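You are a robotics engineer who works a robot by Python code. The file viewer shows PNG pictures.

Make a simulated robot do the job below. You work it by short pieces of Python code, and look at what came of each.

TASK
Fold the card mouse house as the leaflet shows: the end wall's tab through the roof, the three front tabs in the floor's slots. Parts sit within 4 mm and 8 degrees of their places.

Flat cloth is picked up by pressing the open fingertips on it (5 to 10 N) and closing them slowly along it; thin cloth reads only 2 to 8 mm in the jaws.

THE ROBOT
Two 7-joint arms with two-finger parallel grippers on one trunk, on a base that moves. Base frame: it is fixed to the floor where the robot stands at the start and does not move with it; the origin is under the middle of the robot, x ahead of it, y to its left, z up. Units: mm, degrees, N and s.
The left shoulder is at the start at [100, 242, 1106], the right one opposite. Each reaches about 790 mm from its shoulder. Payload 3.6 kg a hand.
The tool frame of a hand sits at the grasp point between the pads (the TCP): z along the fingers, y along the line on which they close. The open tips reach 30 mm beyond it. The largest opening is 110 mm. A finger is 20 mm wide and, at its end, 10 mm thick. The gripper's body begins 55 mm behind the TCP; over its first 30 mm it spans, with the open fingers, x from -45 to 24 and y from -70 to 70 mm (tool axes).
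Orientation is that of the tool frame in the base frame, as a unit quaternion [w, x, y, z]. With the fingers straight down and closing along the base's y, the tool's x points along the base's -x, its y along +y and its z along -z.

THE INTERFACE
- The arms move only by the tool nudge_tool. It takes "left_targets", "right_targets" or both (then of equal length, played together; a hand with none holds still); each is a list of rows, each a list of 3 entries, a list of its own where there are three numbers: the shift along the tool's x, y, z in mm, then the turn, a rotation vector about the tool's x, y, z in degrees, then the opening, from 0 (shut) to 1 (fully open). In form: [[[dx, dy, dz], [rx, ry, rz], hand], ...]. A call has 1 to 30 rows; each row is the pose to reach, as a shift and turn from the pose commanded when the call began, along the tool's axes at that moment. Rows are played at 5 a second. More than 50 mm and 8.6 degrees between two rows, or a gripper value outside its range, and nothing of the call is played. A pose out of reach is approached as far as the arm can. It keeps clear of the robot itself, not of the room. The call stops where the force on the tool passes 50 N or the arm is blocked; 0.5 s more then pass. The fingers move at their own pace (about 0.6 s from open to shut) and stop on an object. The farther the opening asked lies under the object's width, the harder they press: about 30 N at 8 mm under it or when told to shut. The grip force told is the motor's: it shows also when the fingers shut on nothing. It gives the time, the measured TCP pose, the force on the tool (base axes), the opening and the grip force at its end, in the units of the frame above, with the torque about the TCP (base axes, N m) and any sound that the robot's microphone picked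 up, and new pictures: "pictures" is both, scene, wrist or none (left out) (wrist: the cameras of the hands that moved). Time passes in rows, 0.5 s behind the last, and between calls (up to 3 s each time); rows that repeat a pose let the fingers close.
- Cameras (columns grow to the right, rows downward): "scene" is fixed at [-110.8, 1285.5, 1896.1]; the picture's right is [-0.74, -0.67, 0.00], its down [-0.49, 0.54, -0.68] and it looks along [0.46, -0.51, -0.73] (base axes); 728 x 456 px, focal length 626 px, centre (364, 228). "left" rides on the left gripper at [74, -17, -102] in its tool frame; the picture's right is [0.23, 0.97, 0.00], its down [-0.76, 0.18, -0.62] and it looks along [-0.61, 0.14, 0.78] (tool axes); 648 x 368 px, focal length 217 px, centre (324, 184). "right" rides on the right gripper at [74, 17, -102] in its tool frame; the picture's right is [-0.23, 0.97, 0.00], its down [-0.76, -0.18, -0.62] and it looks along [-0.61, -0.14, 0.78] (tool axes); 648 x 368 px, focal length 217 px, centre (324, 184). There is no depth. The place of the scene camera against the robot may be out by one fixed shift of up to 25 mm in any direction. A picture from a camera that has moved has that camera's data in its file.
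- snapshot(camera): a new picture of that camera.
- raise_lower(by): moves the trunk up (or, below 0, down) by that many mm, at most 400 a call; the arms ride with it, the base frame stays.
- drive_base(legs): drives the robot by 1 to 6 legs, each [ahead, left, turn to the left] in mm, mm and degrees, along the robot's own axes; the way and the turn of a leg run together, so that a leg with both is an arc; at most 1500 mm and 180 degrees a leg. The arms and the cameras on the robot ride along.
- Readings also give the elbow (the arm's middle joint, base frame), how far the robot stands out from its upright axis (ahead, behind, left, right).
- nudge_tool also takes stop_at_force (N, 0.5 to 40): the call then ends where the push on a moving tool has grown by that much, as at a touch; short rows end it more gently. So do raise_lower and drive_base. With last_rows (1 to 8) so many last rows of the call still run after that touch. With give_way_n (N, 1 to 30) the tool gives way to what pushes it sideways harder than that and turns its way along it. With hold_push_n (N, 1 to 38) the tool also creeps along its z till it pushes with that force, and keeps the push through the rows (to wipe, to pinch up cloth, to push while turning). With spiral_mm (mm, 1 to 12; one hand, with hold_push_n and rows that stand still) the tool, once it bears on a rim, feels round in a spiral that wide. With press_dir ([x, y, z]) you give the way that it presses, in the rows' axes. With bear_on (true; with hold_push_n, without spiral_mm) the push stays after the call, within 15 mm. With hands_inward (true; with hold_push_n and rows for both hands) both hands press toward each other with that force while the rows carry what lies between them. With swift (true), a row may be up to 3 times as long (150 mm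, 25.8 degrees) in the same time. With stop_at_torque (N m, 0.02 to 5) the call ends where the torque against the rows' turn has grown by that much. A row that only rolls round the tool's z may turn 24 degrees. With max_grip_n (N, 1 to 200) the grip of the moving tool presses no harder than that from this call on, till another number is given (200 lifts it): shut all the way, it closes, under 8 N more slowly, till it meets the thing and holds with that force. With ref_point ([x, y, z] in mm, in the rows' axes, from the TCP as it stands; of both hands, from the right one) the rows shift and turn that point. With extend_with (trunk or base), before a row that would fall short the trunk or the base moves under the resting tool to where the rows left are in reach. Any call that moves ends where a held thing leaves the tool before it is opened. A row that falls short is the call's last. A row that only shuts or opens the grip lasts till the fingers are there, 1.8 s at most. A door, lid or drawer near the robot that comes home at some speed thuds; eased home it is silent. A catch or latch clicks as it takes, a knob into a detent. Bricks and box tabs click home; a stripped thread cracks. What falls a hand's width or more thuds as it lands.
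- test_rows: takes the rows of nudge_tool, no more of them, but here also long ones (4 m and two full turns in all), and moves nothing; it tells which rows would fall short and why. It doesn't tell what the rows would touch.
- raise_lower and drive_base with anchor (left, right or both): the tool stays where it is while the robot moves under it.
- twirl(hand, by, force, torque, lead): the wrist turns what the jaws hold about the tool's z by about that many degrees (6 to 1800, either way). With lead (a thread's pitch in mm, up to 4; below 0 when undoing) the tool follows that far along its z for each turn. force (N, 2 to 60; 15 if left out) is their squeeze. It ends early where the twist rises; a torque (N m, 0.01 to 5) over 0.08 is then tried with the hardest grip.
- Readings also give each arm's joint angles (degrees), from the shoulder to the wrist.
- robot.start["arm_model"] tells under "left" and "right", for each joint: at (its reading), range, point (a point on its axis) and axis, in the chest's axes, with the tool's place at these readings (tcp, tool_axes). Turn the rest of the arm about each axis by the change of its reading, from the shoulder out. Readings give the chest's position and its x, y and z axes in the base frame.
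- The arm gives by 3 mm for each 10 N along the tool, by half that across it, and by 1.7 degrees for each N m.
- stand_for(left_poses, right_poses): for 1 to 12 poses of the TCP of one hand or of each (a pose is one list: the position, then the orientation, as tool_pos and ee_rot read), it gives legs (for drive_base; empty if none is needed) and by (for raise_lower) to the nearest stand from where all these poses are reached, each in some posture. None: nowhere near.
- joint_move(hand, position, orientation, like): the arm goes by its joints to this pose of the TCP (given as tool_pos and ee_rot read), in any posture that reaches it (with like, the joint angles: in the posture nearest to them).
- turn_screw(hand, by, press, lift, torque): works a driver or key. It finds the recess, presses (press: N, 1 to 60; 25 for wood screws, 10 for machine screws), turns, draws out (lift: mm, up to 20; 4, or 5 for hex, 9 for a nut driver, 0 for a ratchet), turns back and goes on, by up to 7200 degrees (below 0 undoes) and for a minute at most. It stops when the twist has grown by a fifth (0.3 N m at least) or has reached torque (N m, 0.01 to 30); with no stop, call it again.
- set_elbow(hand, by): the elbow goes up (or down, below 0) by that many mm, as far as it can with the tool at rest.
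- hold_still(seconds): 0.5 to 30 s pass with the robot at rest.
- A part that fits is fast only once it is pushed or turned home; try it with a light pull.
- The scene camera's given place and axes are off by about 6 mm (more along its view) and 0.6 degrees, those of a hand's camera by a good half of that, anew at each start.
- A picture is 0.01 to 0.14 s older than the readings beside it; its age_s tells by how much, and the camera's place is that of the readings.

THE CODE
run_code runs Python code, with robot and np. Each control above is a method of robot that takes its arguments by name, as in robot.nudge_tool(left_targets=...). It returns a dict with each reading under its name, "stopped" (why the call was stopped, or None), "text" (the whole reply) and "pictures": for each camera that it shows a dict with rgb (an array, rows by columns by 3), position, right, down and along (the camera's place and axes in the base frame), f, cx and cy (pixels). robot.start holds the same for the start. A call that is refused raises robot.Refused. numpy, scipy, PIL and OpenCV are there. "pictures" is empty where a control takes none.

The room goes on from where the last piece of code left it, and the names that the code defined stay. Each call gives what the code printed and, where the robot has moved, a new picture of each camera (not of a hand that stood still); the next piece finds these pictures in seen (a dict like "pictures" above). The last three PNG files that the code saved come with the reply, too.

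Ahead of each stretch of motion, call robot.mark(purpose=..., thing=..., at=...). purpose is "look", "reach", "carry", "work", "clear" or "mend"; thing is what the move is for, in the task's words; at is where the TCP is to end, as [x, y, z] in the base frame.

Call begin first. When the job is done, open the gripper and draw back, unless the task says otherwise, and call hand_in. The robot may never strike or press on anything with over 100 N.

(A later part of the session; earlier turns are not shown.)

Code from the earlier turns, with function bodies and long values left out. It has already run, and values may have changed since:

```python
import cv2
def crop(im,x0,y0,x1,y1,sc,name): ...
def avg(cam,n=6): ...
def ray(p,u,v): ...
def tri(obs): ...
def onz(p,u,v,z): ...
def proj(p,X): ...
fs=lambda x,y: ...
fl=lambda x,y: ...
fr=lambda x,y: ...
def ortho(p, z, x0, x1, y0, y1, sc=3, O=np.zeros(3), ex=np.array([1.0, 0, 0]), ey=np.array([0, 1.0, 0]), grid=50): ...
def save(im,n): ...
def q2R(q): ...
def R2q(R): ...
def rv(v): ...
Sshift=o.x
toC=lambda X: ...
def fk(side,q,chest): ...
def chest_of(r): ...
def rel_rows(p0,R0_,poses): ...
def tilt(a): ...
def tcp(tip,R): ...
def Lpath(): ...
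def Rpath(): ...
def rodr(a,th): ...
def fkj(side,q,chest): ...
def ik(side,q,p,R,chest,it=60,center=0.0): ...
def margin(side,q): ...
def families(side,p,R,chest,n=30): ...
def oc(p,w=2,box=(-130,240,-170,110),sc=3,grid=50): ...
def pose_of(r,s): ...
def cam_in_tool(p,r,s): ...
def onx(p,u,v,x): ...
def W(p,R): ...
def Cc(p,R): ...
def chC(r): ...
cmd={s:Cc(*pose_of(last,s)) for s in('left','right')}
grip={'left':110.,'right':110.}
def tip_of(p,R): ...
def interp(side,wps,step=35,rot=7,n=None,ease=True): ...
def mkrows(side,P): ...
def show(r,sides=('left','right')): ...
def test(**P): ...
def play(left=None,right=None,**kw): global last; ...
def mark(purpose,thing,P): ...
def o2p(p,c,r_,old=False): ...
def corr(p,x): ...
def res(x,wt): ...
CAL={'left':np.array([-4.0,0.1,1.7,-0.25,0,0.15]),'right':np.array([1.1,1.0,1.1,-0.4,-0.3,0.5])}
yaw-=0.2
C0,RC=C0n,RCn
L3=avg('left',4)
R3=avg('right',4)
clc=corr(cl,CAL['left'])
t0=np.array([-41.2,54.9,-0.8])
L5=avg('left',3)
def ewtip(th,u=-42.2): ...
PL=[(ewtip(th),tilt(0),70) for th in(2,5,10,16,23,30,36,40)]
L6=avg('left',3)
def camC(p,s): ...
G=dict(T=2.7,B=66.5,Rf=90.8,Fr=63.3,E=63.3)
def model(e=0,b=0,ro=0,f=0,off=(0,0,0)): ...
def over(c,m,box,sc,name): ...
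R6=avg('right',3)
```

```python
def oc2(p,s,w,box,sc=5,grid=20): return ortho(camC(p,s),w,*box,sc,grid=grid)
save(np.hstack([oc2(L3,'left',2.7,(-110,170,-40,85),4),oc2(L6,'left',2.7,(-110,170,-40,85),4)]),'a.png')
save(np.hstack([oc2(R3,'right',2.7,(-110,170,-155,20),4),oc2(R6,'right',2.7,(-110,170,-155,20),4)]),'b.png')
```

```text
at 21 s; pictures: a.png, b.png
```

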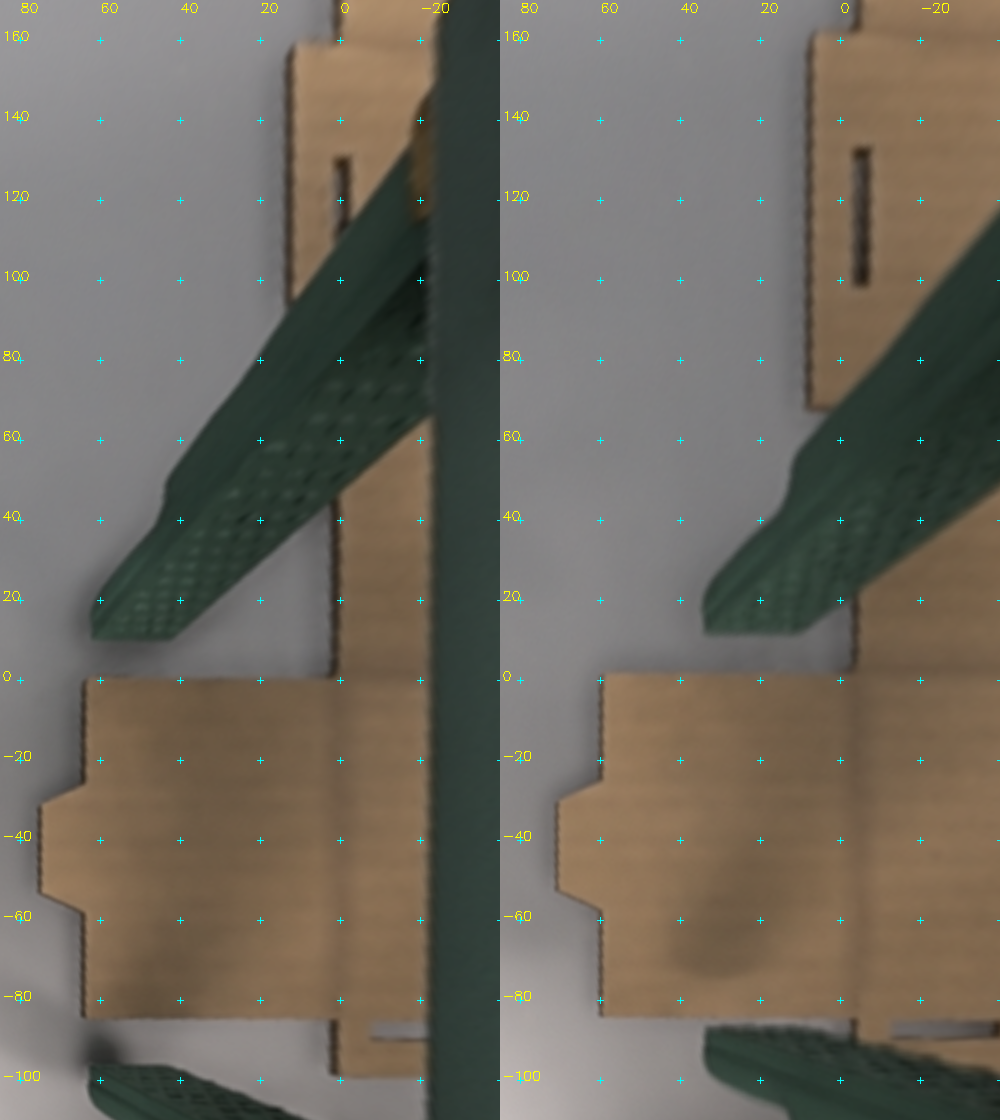

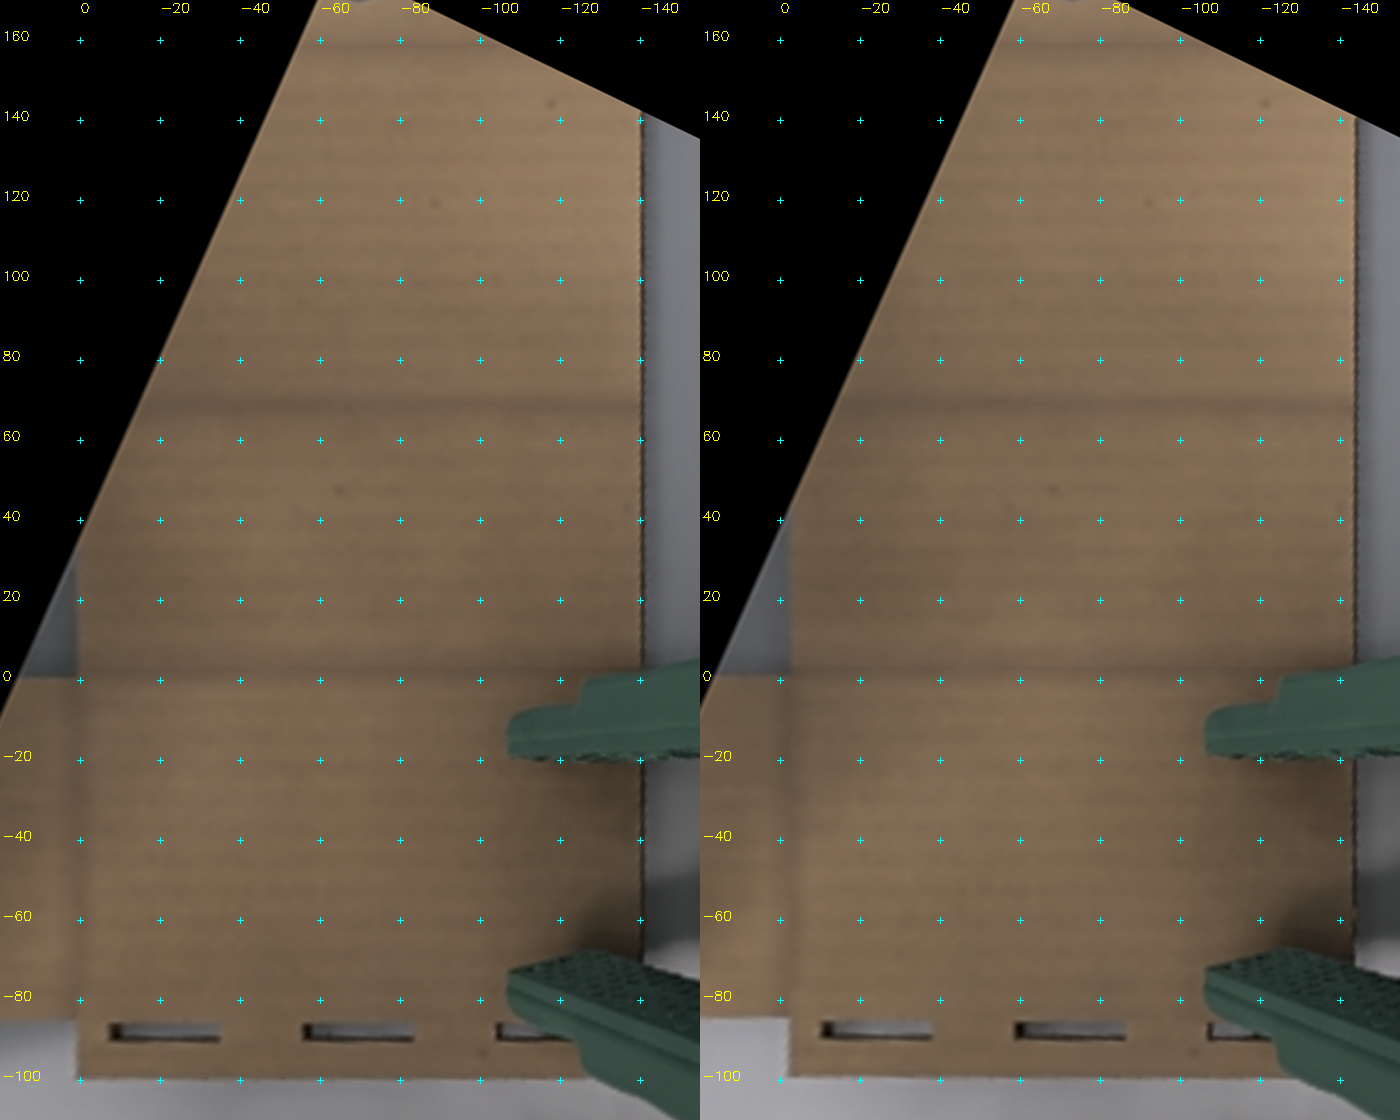

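```python
def reframe(du,dv,dyaw=0):
    global C0,RC,yaw
    C0n=C0+RC@np.array([du,dv,0]);yaw+=dyaw;RCn=rv([0,0,yaw])
    for s in cmd:
        pw,Rw=W(*cmd[s]);cmd[s]=(RCn.T@(pw-C0n),RCn.T@Rw)
    C0,RC=C0n,RCn
reframe(0.7,-3.5)
cmd['right']=(cmd['right'][0]+[0,0,-1.5],tilt(-55))
PR=[(np.array(t),tilt(-55),46) for t in([-44,-116,15],[-44,-106,18],[-44,-90,18],[-44,-81,16],[-44,-80,12.5])]
PL=interp('left',[([-42.5,56,20],tilt(0),96),([-42.5,60,2.5],tilt(0),96)],n=5)
PL=[(t,R,96) for t,R,g in PL]
mark('mend','end wall and floor',PL)
play(left=PL,right=PR)
r=play(right=[PR[-1]]*4,hold_push_n=20,press_dir=list(map(float,tilt(-55).T@[0,0,-1])),bear_on=True)
L7=avg('left',3);clc['rgb']=L7['rgb']
save(ortho(clc,28,-25,35,-70,70,10,grid=10),'a.png')
```

```text
t 22.8 stopped: None
left tip [-42.4  59.6   2.3] cmd [-42.5  60.    2.5] rot err [0.2 0.1 0.2] F [ 1.  -0.2  0.1] M*100 [-1.9  0.6  2. ] grip 96.6 0.1 q [95.2, 30.3, -96.6, 112.5, 110.7, -100.0, 24.6]
right tip [-44.8 -80.1  10.9] cmd [-44.  -80.   12.5] rot err [-0.  -0.1  0. ] F [-1.1 -0.3  3.1] M*100 [3.2 0.1 3. ] grip 44.8 0.1 q [85.6, 50.4, -101.0, 112.6, 123.8, -31.7, 131.1]
  > left joints allow a turn about the tool's z of: [220.0, -170.0]
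  > right joints allow a turn about the tool's z of: [80.0, -320.0]
t 23.7 stopped: None
left tip [-42.5  59.8   2.7] cmd [-42.5  60.    2.5] rot err [0.  0.2 0.1] F [0.1 0.1 0. ] M*100 [-1.6  1.5  2. ] grip 96.6 0.0 q [95.1, 30.3, -96.6, 112.5, 110.6, -99.9, 24.5]
right tip [-44.  -80.3  10.3] cmd [-44.  -80.   12.5] rot err [ 0.8 -0.1 -0. ] F [-0.1 -1.7 22. ] M*100 [37.2 16.   0. ] grip 44.8 0.0 q [84.3, 50.6, -99.9, 112.2, 124.9, -31.7, 129.3]
  > left_mean force: [-0.2, -0.35, -0.1]
  > right_mean force: [0.19, 0.12, 14.77]
  > right joints allow a turn about the tool's z of: [80.0, -320.0]
at 24 s; pictures: scene, right, left, a.png
```

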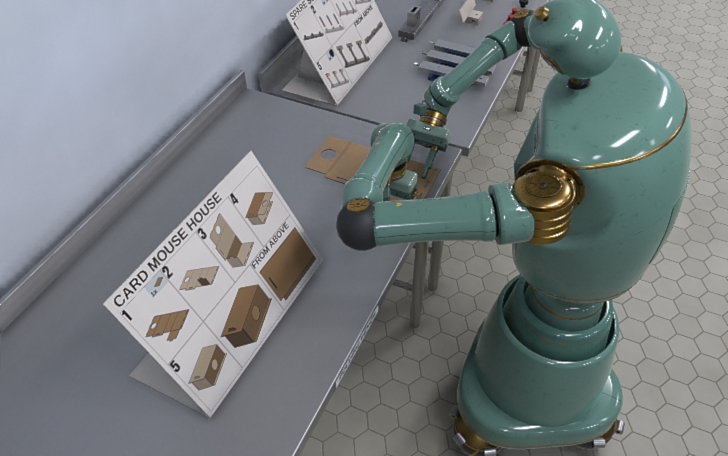

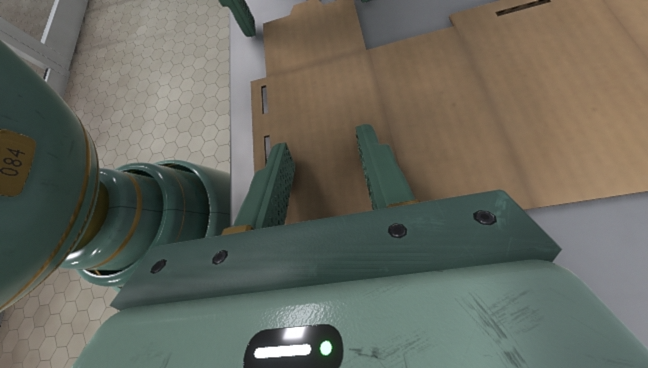

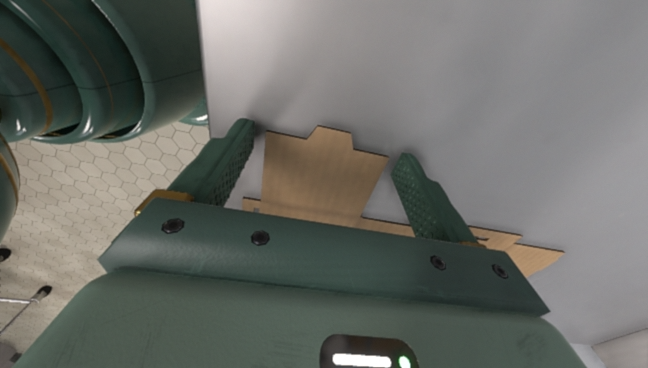

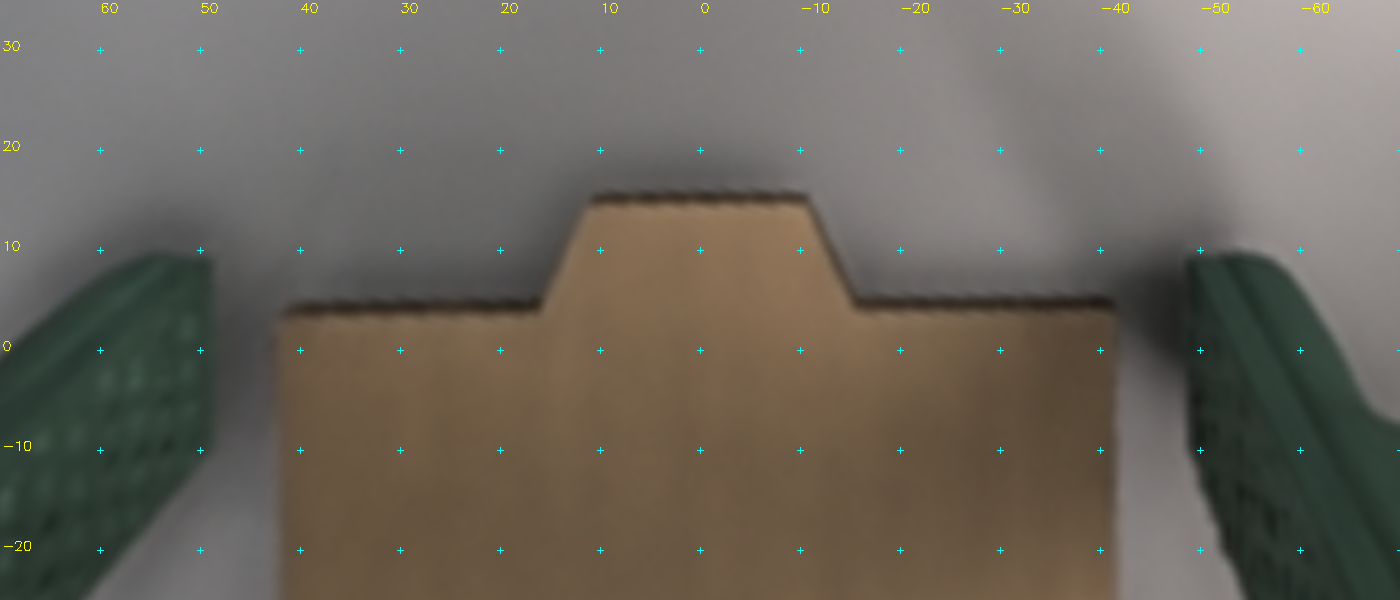

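```python
t0=np.array([-42.3,60,-0.6])
r=play(left=[(t0+[0,0,1],tilt(0),92),(t0,tilt(0),92),(t0,tilt(0),70)],max_grip_n=5)
hz=np.array([0,0,1.35])
def ewr(th):
    M=rv([th,0,0]);return (hz+M@(np.array([-42.3,60,-0.2])-hz),M@tilt(0),70)
if 82<r['left_grip_width']<87:
    PL=[ewr(th) for th in(1.5,5,10,15,20,24)]
    mark('work','end wall',PL)
    if test(left=PL): r=play(left=PL)
R8=avg('right',3);over(camC(R8,'right'),model(24),(200,0,480,140),5,'a.png')
```

```text
t 25.2 stopped: None
left tip [-41.   59.6   0.7] cmd [-42.3  60.   -0.6] rot err [0.  0.  0.1] F [ 1.6 -0.7  0.6] M*100 [-0.5 -5.1  0. ] grip 84.5 2.7 q [94.8, 30.2, -96.6, 112.3, 109.9, -99.7, 24.4]
right tip [-43.9 -80.3  10.4] cmd [-44.  -80.3  10.3] rot err [ 0.2  0.1 -0.2] F [-1.4 -0.3 19.6] M*100 [32.6 11.1  3. ] grip 44.8 0.0 q [84.2, 50.6, -99.8, 112.2, 125.1, -31.7, 129.1]
  > left joints allow a turn about the tool's z of: [220.0, -170.0]
every row is in reach
t 27.1 stopped: stopped in row 6 (left hand): the held thing left the tool; the commanded pose is now the measured one
left tip [-41.1  55.6  25.1] cmd [-42.3  55.4  24.3] rot err [ 0.2  0.  -0.1] F [-0.2 -0.6  0.3] M*100 [-1.6  1.5  0. ] grip 74.9 0.1 q [107.9, 10.2, -110.2, 100.6, 130.0, -115.9, 38.4]
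right tip [-44.  -80.2  10.4] cmd [-44.  -80.3  10.3] rot err [ 0.2  0.1 -0.2] F [ 0.2  0.9 19.5] M*100 [38.8 14.5 -5. ] grip 44.8 0.1 q [84.2, 50.6, -99.8, 112.2, 125.0, -31.7, 129.2]
  > left joints allow a turn about the tool's z of: [240.0, -170.0]
  > stopped in row 6 (left hand): the held thing left the tool; the commanded pose is now the measured one
at 27 s; pictures: scene, left, a.png
```

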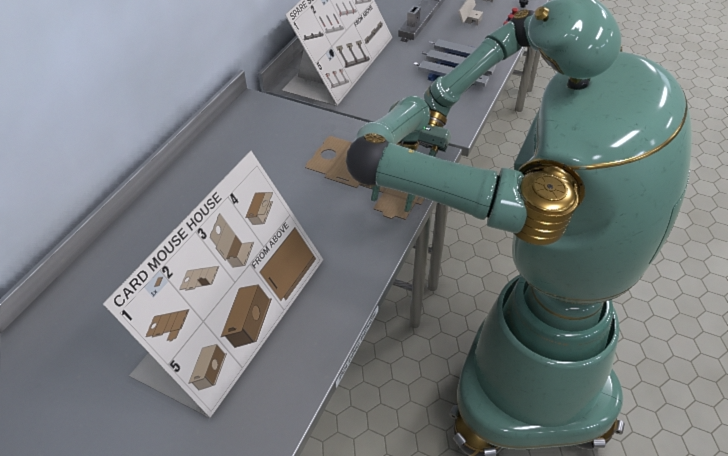

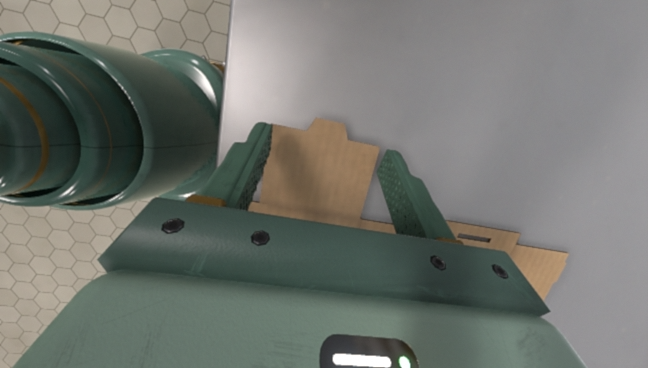

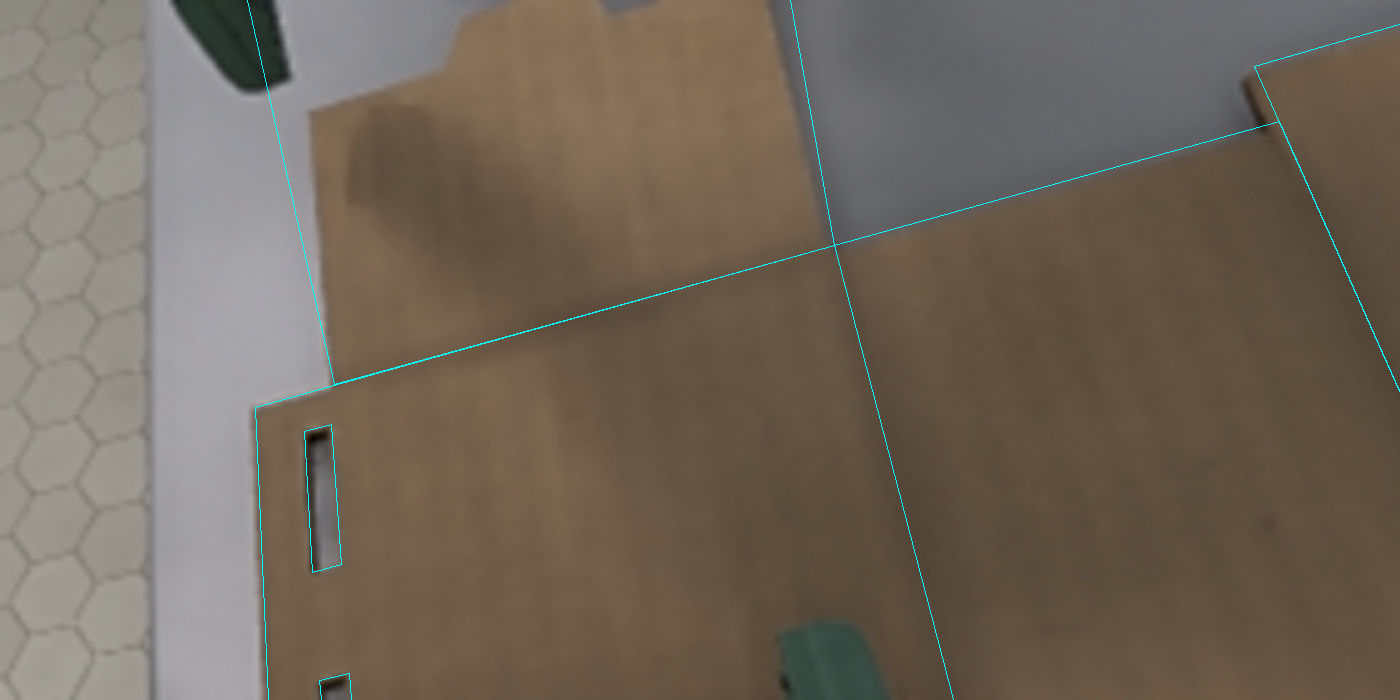

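```python
grip['left']=96
PL=interp('left',[([-42.8,60,3],tilt(0),96)],n=5)
mark('mend','end wall',PL)
r=play(left=PL,max_grip_n=15)
t0=np.array([-42.8,60,-1.8])
r=play(left=[(t0+[0,0,1.8],tilt(0),96),(t0,tilt(0),96)])
r=play(left=[(t0,tilt(0),70)])
La=robot.snapshot(camera='left')['pictures']['left']
def ewp(th,r_=57,u=-42.8):
    a=np.radians(th);return (np.array([u,60-57+r_*np.cos(a),r_*np.sin(a)]),tilt(0),70)
if 80<r['left_grip_width']<87:
    PL=[ewp(th) for th in(0,3,6,8,8,8,8)]
    mark('work','end wall',PL)
    r=play(left=PL)
Lb=robot.snapshot(camera='left')['pictures']['left']
R8=avg('right',3);over(camC(R8,'right'),model(8),(200,0,480,140),5,'a.png')
ims=[]
for p in(La,Lb):
    clc['rgb']=p['rgb'];ims.append(ortho(clc,28,-25,25,-70,70,10,grid=10))
save(np.vstack(ims),'b.png')
```

```text
t 28.5 stopped: None
left tip [-42.3  60.9   3.4] cmd [-42.8  60.    3. ] rot err [ 0.2 -0.3 -0. ] F [-0.1  0.6 -0.5] M*100 [-0.7  1.2  3. ] grip 96.0 0.1 q [95.9, 30.1, -97.4, 112.8, 110.5, -99.5, 24.7]
right tip [-44.  -80.1  10.4] cmd [-44.  -80.3  10.3] rot err [ 0.2  0.1 -0.2] F [ 0.4 -0.5 20.6] M*100 [37.  11.9  0. ] grip 44.8 0.0 q [84.2, 50.6, -99.8, 112.2, 125.1, -31.7, 129.1]
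  > left joints allow a turn about the tool's z of: [220.0, -170.0]
t 29.0 stopped: None
left tip [-45.4  58.9   0.5] cmd [-42.8  60.   -1.8] rot err [-0.1  0.1 -0.1] F [-1.7 -0.7  5.1] M*100 [ -4.4 -21.6  -8. ] grip 95.1 0.1 q [95.2, 30.2, -97.3, 112.6, 109.9, -99.0, 24.2]
right tip [-44.2 -80.1  10.4] cmd [-44.  -80.3  10.3] rot err [ 0.2  0.1 -0.2] F [ 1.3  0.  19. ] M*100 [42.3 12.4  2. ] grip 44.8 0.0 q [84.2, 50.5, -99.8, 112.1, 125.0, -31.7, 129.2]
  > left joints allow a turn about the tool's z of: [220.0, -170.0]
t 30.2 stopped: None
left tip [-42.9  58.5   0.5] cmd [-42.8  60.   -1.8] rot err [ 0.   0.  -0.1] F [ 1.  -0.2  5.4] M*100 [ 5.7  8.7 -2. ] grip 84.3 14.5 q [95.2, 30.3, -97.3, 112.6, 109.8, -99.0, 24.2]
right tip [-44.3 -80.2  10.4] cmd [-44.  -80.3  10.3] rot err [ 0.2  0.1 -0.2] F [-0.7  0.9 19.8] M*100 [38.5 13.5 -2. ] grip 44.8 0.1 q [84.2, 50.6, -99.8, 112.2, 125.1, -31.7, 129.1]
  > left_mean force: [0.62, 0.27, 5.3]
  > right_mean force: [-0.67, -0.02, 19.64]
  > left joints allow a turn about the tool's z of: [220.0, -170.0]
t 31.7 stopped: None
left tip [-44.2  59.    5.6] cmd [-42.8  59.4   7.9] rot err [0.2 0.1 0.1] F [ 1.8 -2.  -2.7] M*100 [ 8.2 10.1  4. ] grip 83.9 14.6 q [96.3, 30.1, -97.2, 112.9, 111.2, -99.5, 24.7]
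right tip [-43.9 -80.2  10.4] cmd [-44.  -80.3  10.3] rot err [ 0.2  0.1 -0.2] F [ 0.4  0.4 19.5] M*100 [37.1  8.7  3. ] grip 44.8 0.2 q [84.2, 50.6, -99.8, 112.2, 125.0, -31.7, 129.2]
  > left_mean force: [1.76, -1.22, -3.51]
  > right_mean force: [-0.15, 0.1, 19.94]
  > left joints allow a turn about the tool's z of: [220.0, -170.0]
at 32 s; pictures: scene, left, a.png, b.png
```

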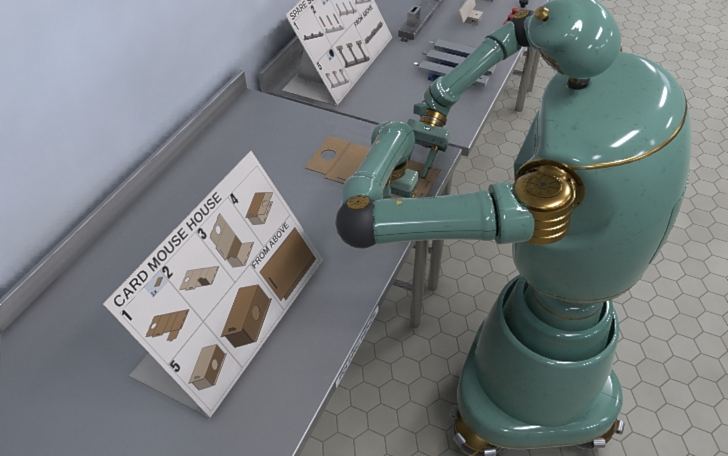

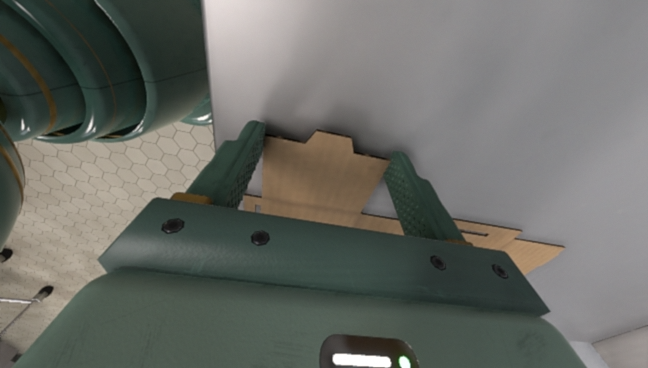

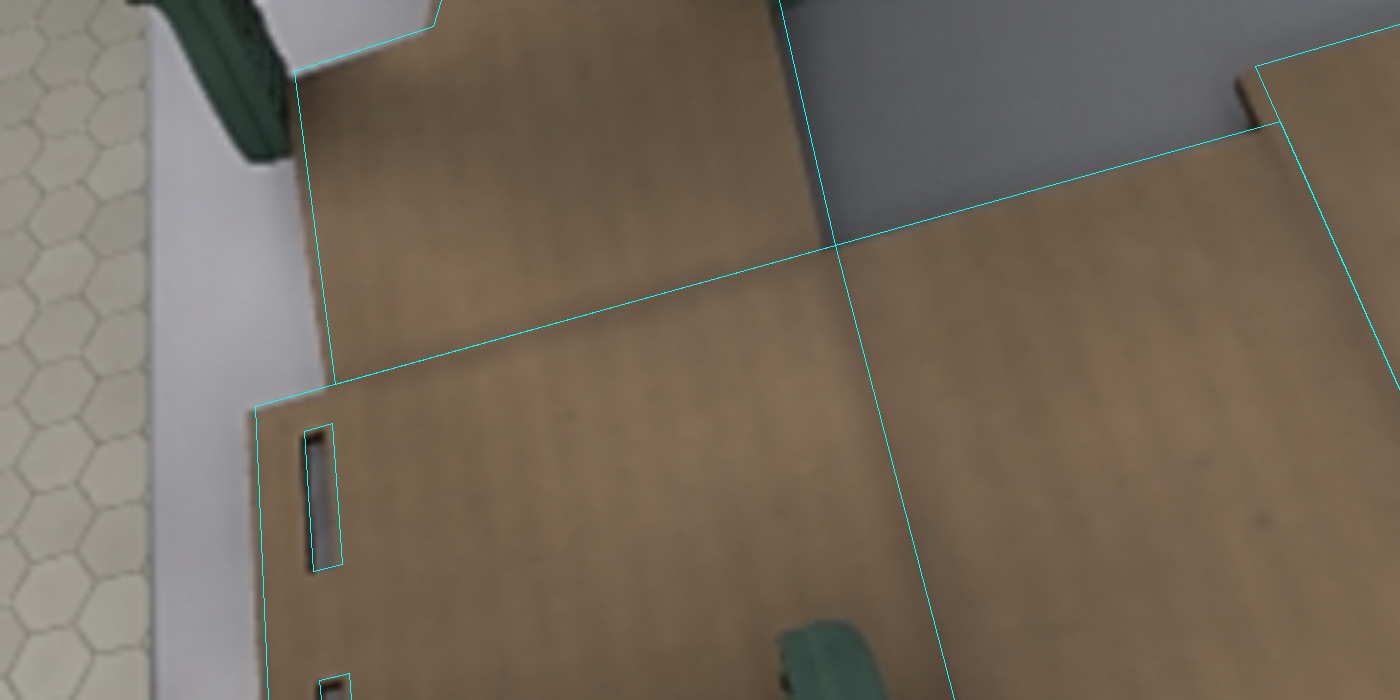

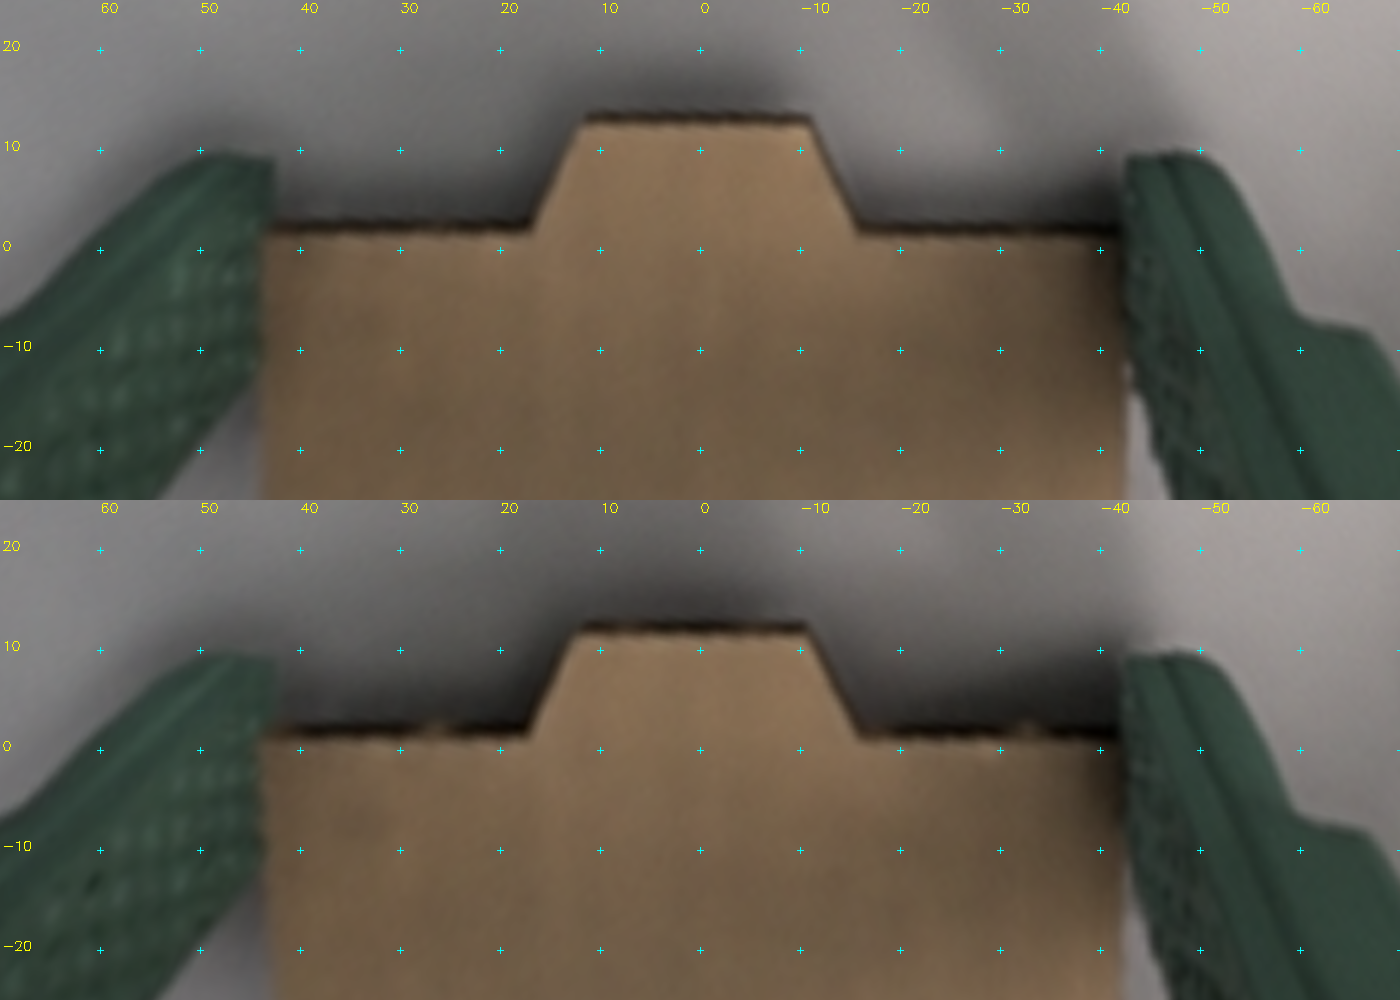

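```python
def ewp(th,r_=57,u=-42.3,tl=0):
    a=np.radians(th);R=tilt(tl);return (np.array([u,r_*np.cos(a),1.3+r_*np.sin(a)])+R@[3,0,1.3],R,70)
def wrench(side,n=12):
    F=[];M=[]
    for i in range(n):
        r=robot.snapshot(camera=side)
        if side+'_contact_force' not in r: return None
        F.append(RC.T@r[side+'_contact_force']);M.append(RC.T@r[side+'_moment'])
    return np.mean(F,0),np.mean(M,0)*100,np.std(F,0),r['time']
PL=[ewp(th) for th in(12,18,25,32,38,42,42)]
mark('work','end wall',[ewp(100)])
r=play(left=PL)
print(wrench('left'))
Lb=avg('left',2);over(camC(Lb,'left'),model(42),(200,90,480,240),5,'b.png')
R8=avg('right',2);over(camC(R8,'right'),model(42),(200,0,480,140),5,'a.png')
```

```text
t 33.4 stopped: None
left tip [-43.8  46.   37.3] cmd [-42.3  45.4  38.1] rot err [0.2 0.1 0.1] F [-1.8  1.5 -2.4] M*100 [13.3  9.6  5. ] grip 84.0 14.7 q [100.7, 27.8, -96.5, 112.5, 116.7, -101.3, 27.0]
right tip [-43.8 -79.9  10.4] cmd [-44.  -80.3  10.3] rot err [ 0.2  0.1 -0.2] F [-0.1 -0.2 20.1] M*100 [39.9  7.9  0. ] grip 44.8 0.0 q [84.2, 50.6, -99.8, 112.2, 125.0, -31.7, 129.2]
  > left joints allow a turn about the tool's z of: [230.0, -180.0]
None
at 33 s; pictures: scene, left, b.png, a.png
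```

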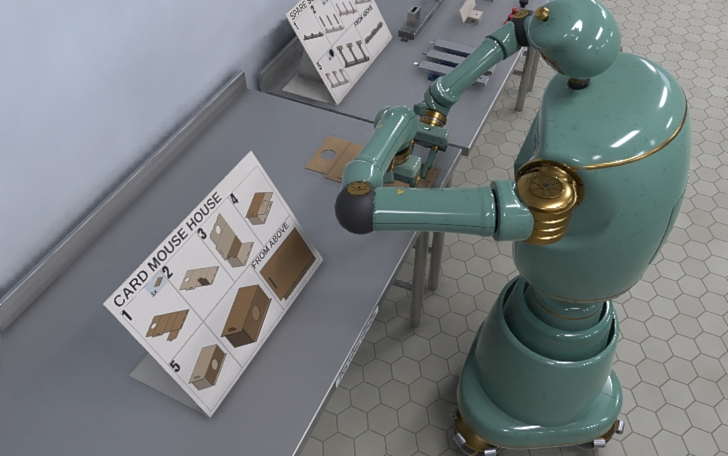

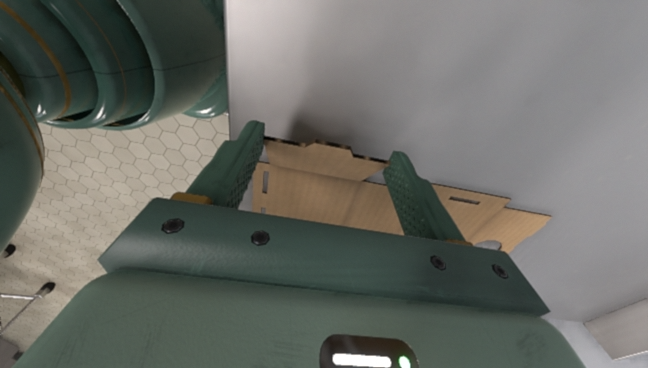

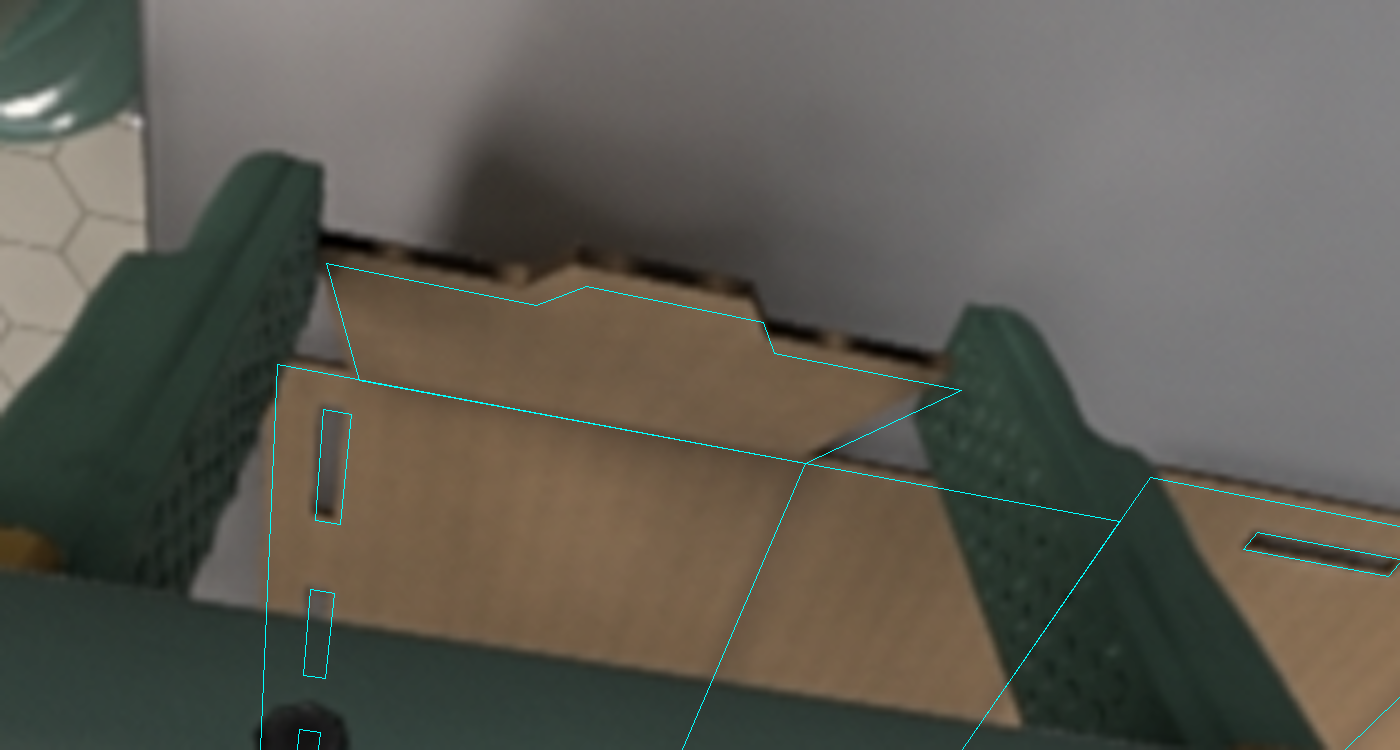

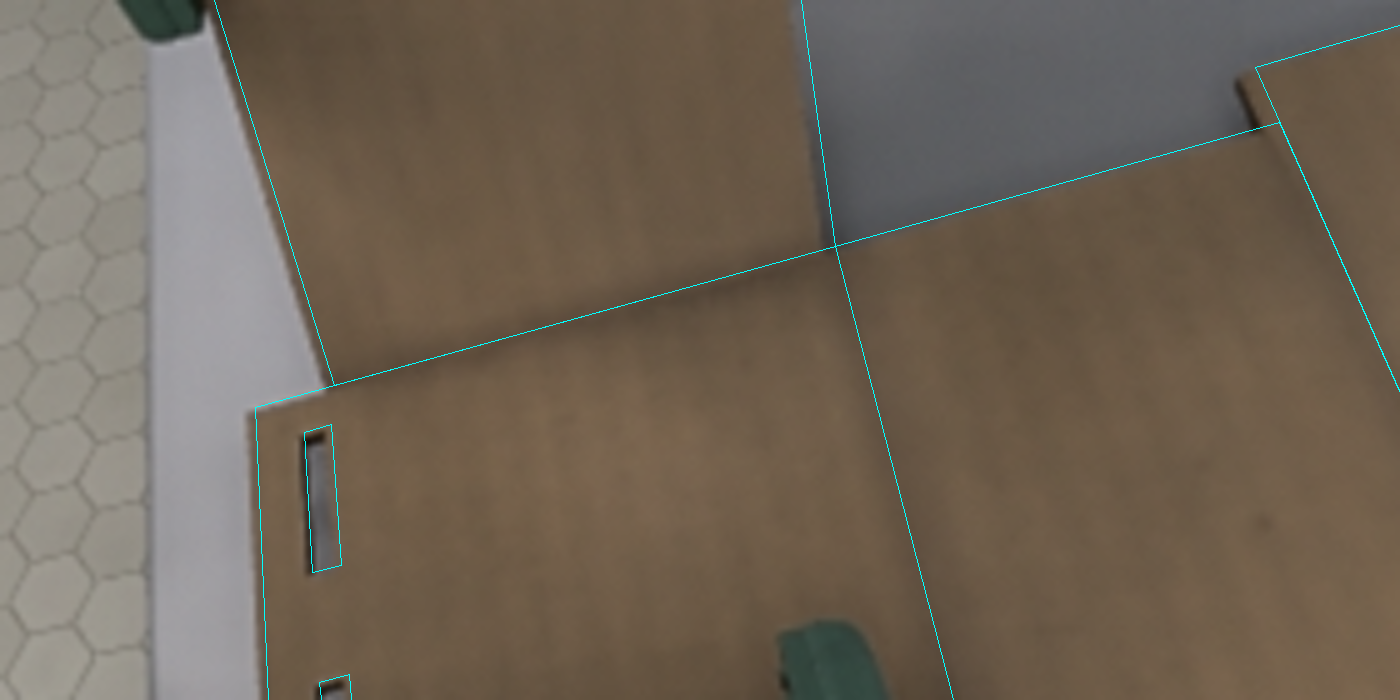

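```python
def ewq(th,r_,g=70,u=-42.8):
    a=np.radians(th);return (np.array([u,r_*np.cos(a)-2,r_*np.sin(a)-0.8]),tilt(0),g)
r=play(left=[ewq(th,r_) for th,r_ in((43,61.1),(50,60.8),(58,60.5),(66,60.2),(74,59.8))])
if not r['stopped']:
    r=play(left=[ewq(th,r_) for th,r_ in((79,58),(85,55.5),(91,53),(97,52),(103,52),(106,52))],max_grip_n=8)
Lb=avg('left',2);over(camC(Lb,'left'),model(106,off=(-1,0.5,0)),(200,60,480,240),5,'b.png')
R8=avg('right',2);over(camC(R8,'right'),model(106,off=(-1,0,0)),(160,0,480,140),4,'a.png')
```

```text
t 34.8 stopped: None
left tip [-42.5  16.1  56.3] cmd [-42.8  14.5  56.7] rot err [0.3 0.  0.1] F [1.  2.5 0.6] M*100 [15.1  1.7  2. ] grip 84.0 14.2 q [103.5, 22.3, -96.0, 109.6, 120.3, -102.0, 29.5]
right tip [-43.8 -79.8  10.4] cmd [-44.  -80.3  10.3] rot err [ 0.2  0.1 -0.2] F [ 0.3  0.4 20.6] M*100 [37.6 10.6 -1. ] grip 44.8 0.1 q [84.2, 50.6, -99.8, 112.2, 125.0, -31.7, 129.1]
  > left joints allow a turn about the tool's z of: [230.0, -190.0]
t 36.5 stopped: None
left tip [-42.9 -18.5  52.8] cmd [-42.8 -16.3  49.2] rot err [ 0.  -0.3 -0. ] F [ 0.5 -0.3  9.2] M*100 [6.2 3.4 1. ] grip 84.4 8.6 q [103.1, 16.4, -96.2, 105.2, 119.8, -101.3, 30.7]
right tip [-44.3 -80.2  10.4] cmd [-44.  -80.3  10.3] rot err [ 0.2  0.1 -0.2] F [ 0.5 -0.1 19.5] M*100 [42.2 15.5  1. ] grip 44.8 0.1 q [84.2, 50.5, -99.8, 112.1, 125.0, -31.7, 129.1]
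  > left joints allow a turn about the tool's z of: [230.0, -190.0]
at 36 s; pictures: scene, left, b.png, a.png
```

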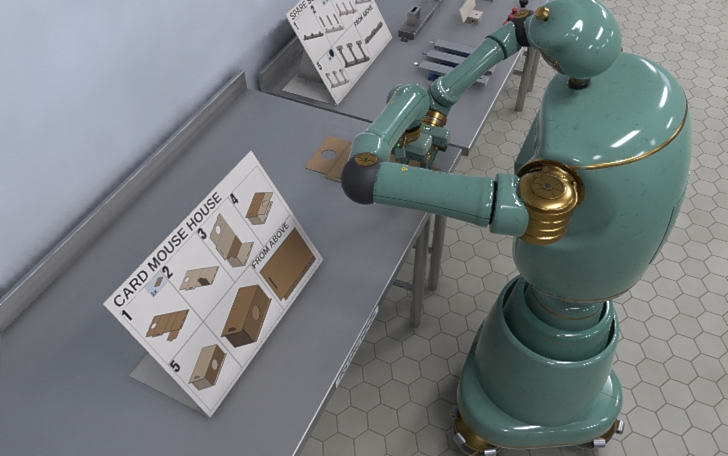

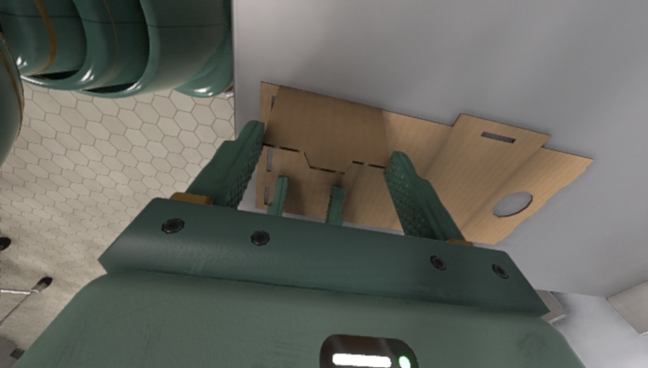

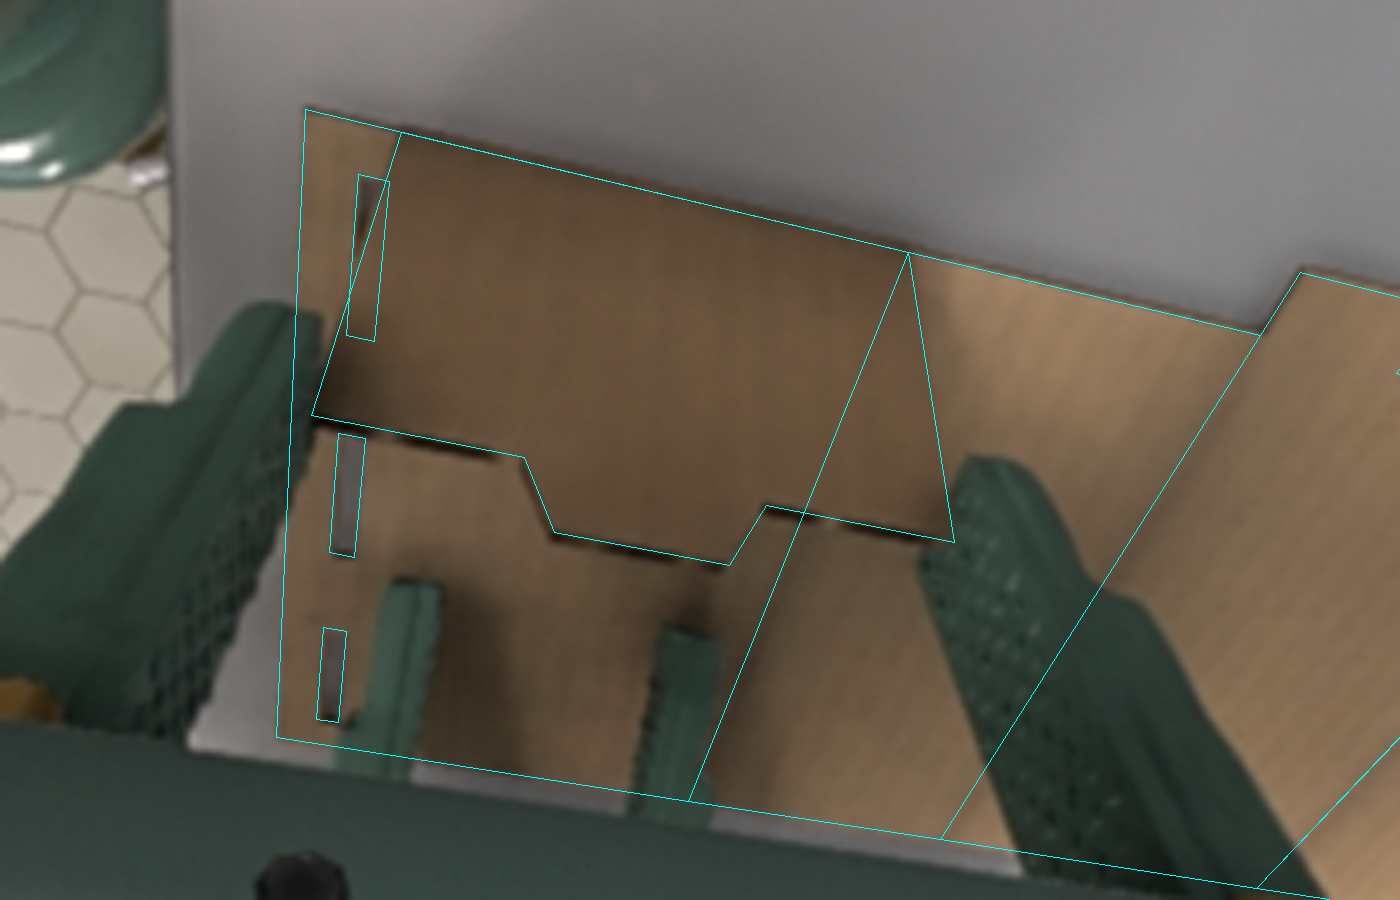

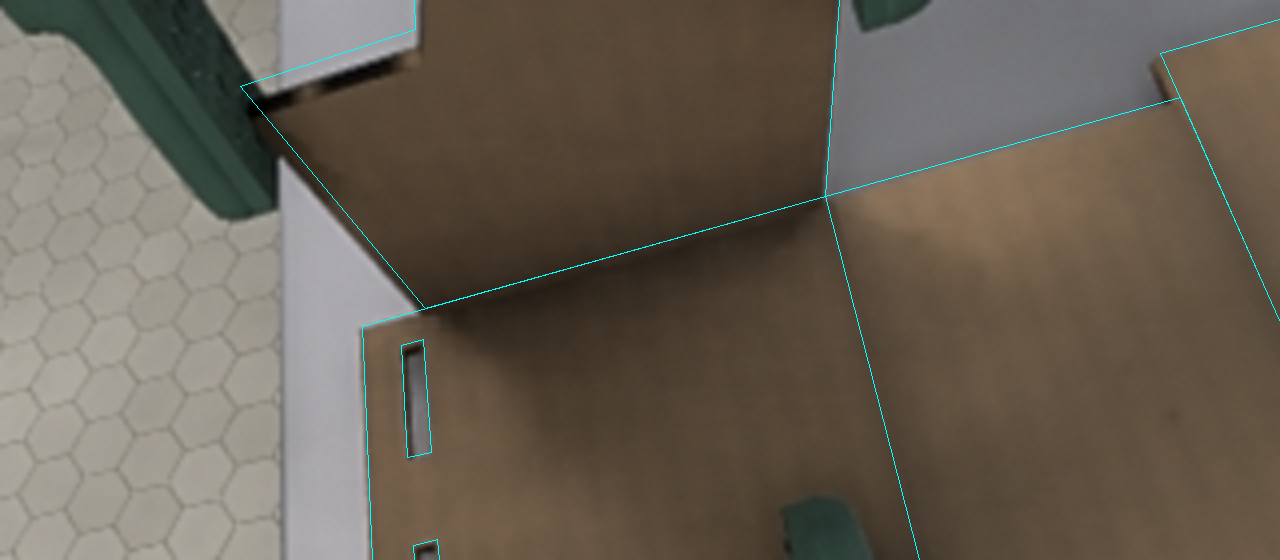

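```python
def model(e=0,b=0,ro=0,f=0,off=(0,0,0),faces=(1,-1),only=None):
    T=G['T'];out={}
    for sg in faces:
        o=np.array([0,0,G.get('hz',T/2)]);pl=lambda L:np.array([[a,b_,sg*T/2] for a,b_ in L]);k=str(sg)
        if sg==1:
            out['floor']=pl([(0,0),(-99.7,0),(-99.7,-140),(0,-140)])+o
            for i,v in enumerate((-22,-70,-118)): out['s%d'%i]=pl([(-86,v+14),(-90.6,v+14),(-90.6,v-14),(-86,v-14)])+o
        out['end'+k]=pl([(0,0),(0,63.3),(-26.5,63.3),(-31.5,74.5),(-53.5,74.5),(-58.5,63.3),(-85,63.3),(-85,0)])@rv([e,0,0]).T+o
        o=o+[G.get('u0',0),0,0]
        M=rv([0,-b,0]);out['back'+k]=pl([(0,0),(G['B'],0),(G['B'],-140),(0,-140)])@M.T+o
        o=o+M@[G['B'],0,0];M=rv([0,-b-ro,0]);ex=G.get('ex',0);out['roof'+k]=pl([(-ex,11.7),(G['Rf']+ex,11.7),(G['Rf']+ex,-140),(-ex,-140)])@M.T+o
        c=G['Rf']/2;out['slot'+k]=pl([(c-17,2.2),(c+17,2.2),(c+17,-2.3),(c-17,-2.3)])@M.T+o
        o=o+M@[G['Rf'],0,0];M=rv([0,-b-ro-f,0]);F=G['Fr']
        out['front'+k]=pl([(0,0),(F,0)]+[q for v in(-22,-70,-118) for q in[(F,v+13),(F+2.7,v+11),(F+2.7,v-11),(F,v-13)]]+[(F,-140),(0,-140)])@M.T+o
    return {k:v@rv([0,0,off[2]]).T+[off[0],off[1],0] for k,v in out.items() if only is None or k.startswith(only)}
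Lheld,Rheld=Lb,R8
r=play(left=[ewq(106,54,93)])
Lb=avg('left',3);R8=avg('right',2)
crop(Lb['rgb'],200,60,480,240,5,'b.png');crop(R8['rgb'],160,0,480,140,4,'a.png')
over(camC(Lheld,'left'),model(109,off=(-1,0.5,0)),(200,60,480,240),5,'c.png')
```

```text
t 37.1 stopped: None
left tip [-43.8 -17.5  50.2] cmd [-42.8 -16.9  51.1] rot err [ 0.  -0.3 -0. ] F [ 0.3 -0.2  0. ] M*100 [-1.1  3.4 -2. ] grip 92.9 0.2 q [103.0, 16.6, -96.3, 105.6, 119.4, -101.1, 30.9]
right tip [-44.1 -80.1  10.4] cmd [-44.  -80.3  10.3] rot err [ 0.2  0.1 -0.2] F [ 0.5 -0.  19.4] M*100 [37.2 16.   0. ] grip 44.8 0.5 q [84.2, 50.6, -99.8, 112.2, 125.0, -31.7, 129.2]
  > left joints allow a turn about the tool's z of: [230.0, -190.0]
at 37 s; pictures: scene, left, b.png, a.png, c.png
```

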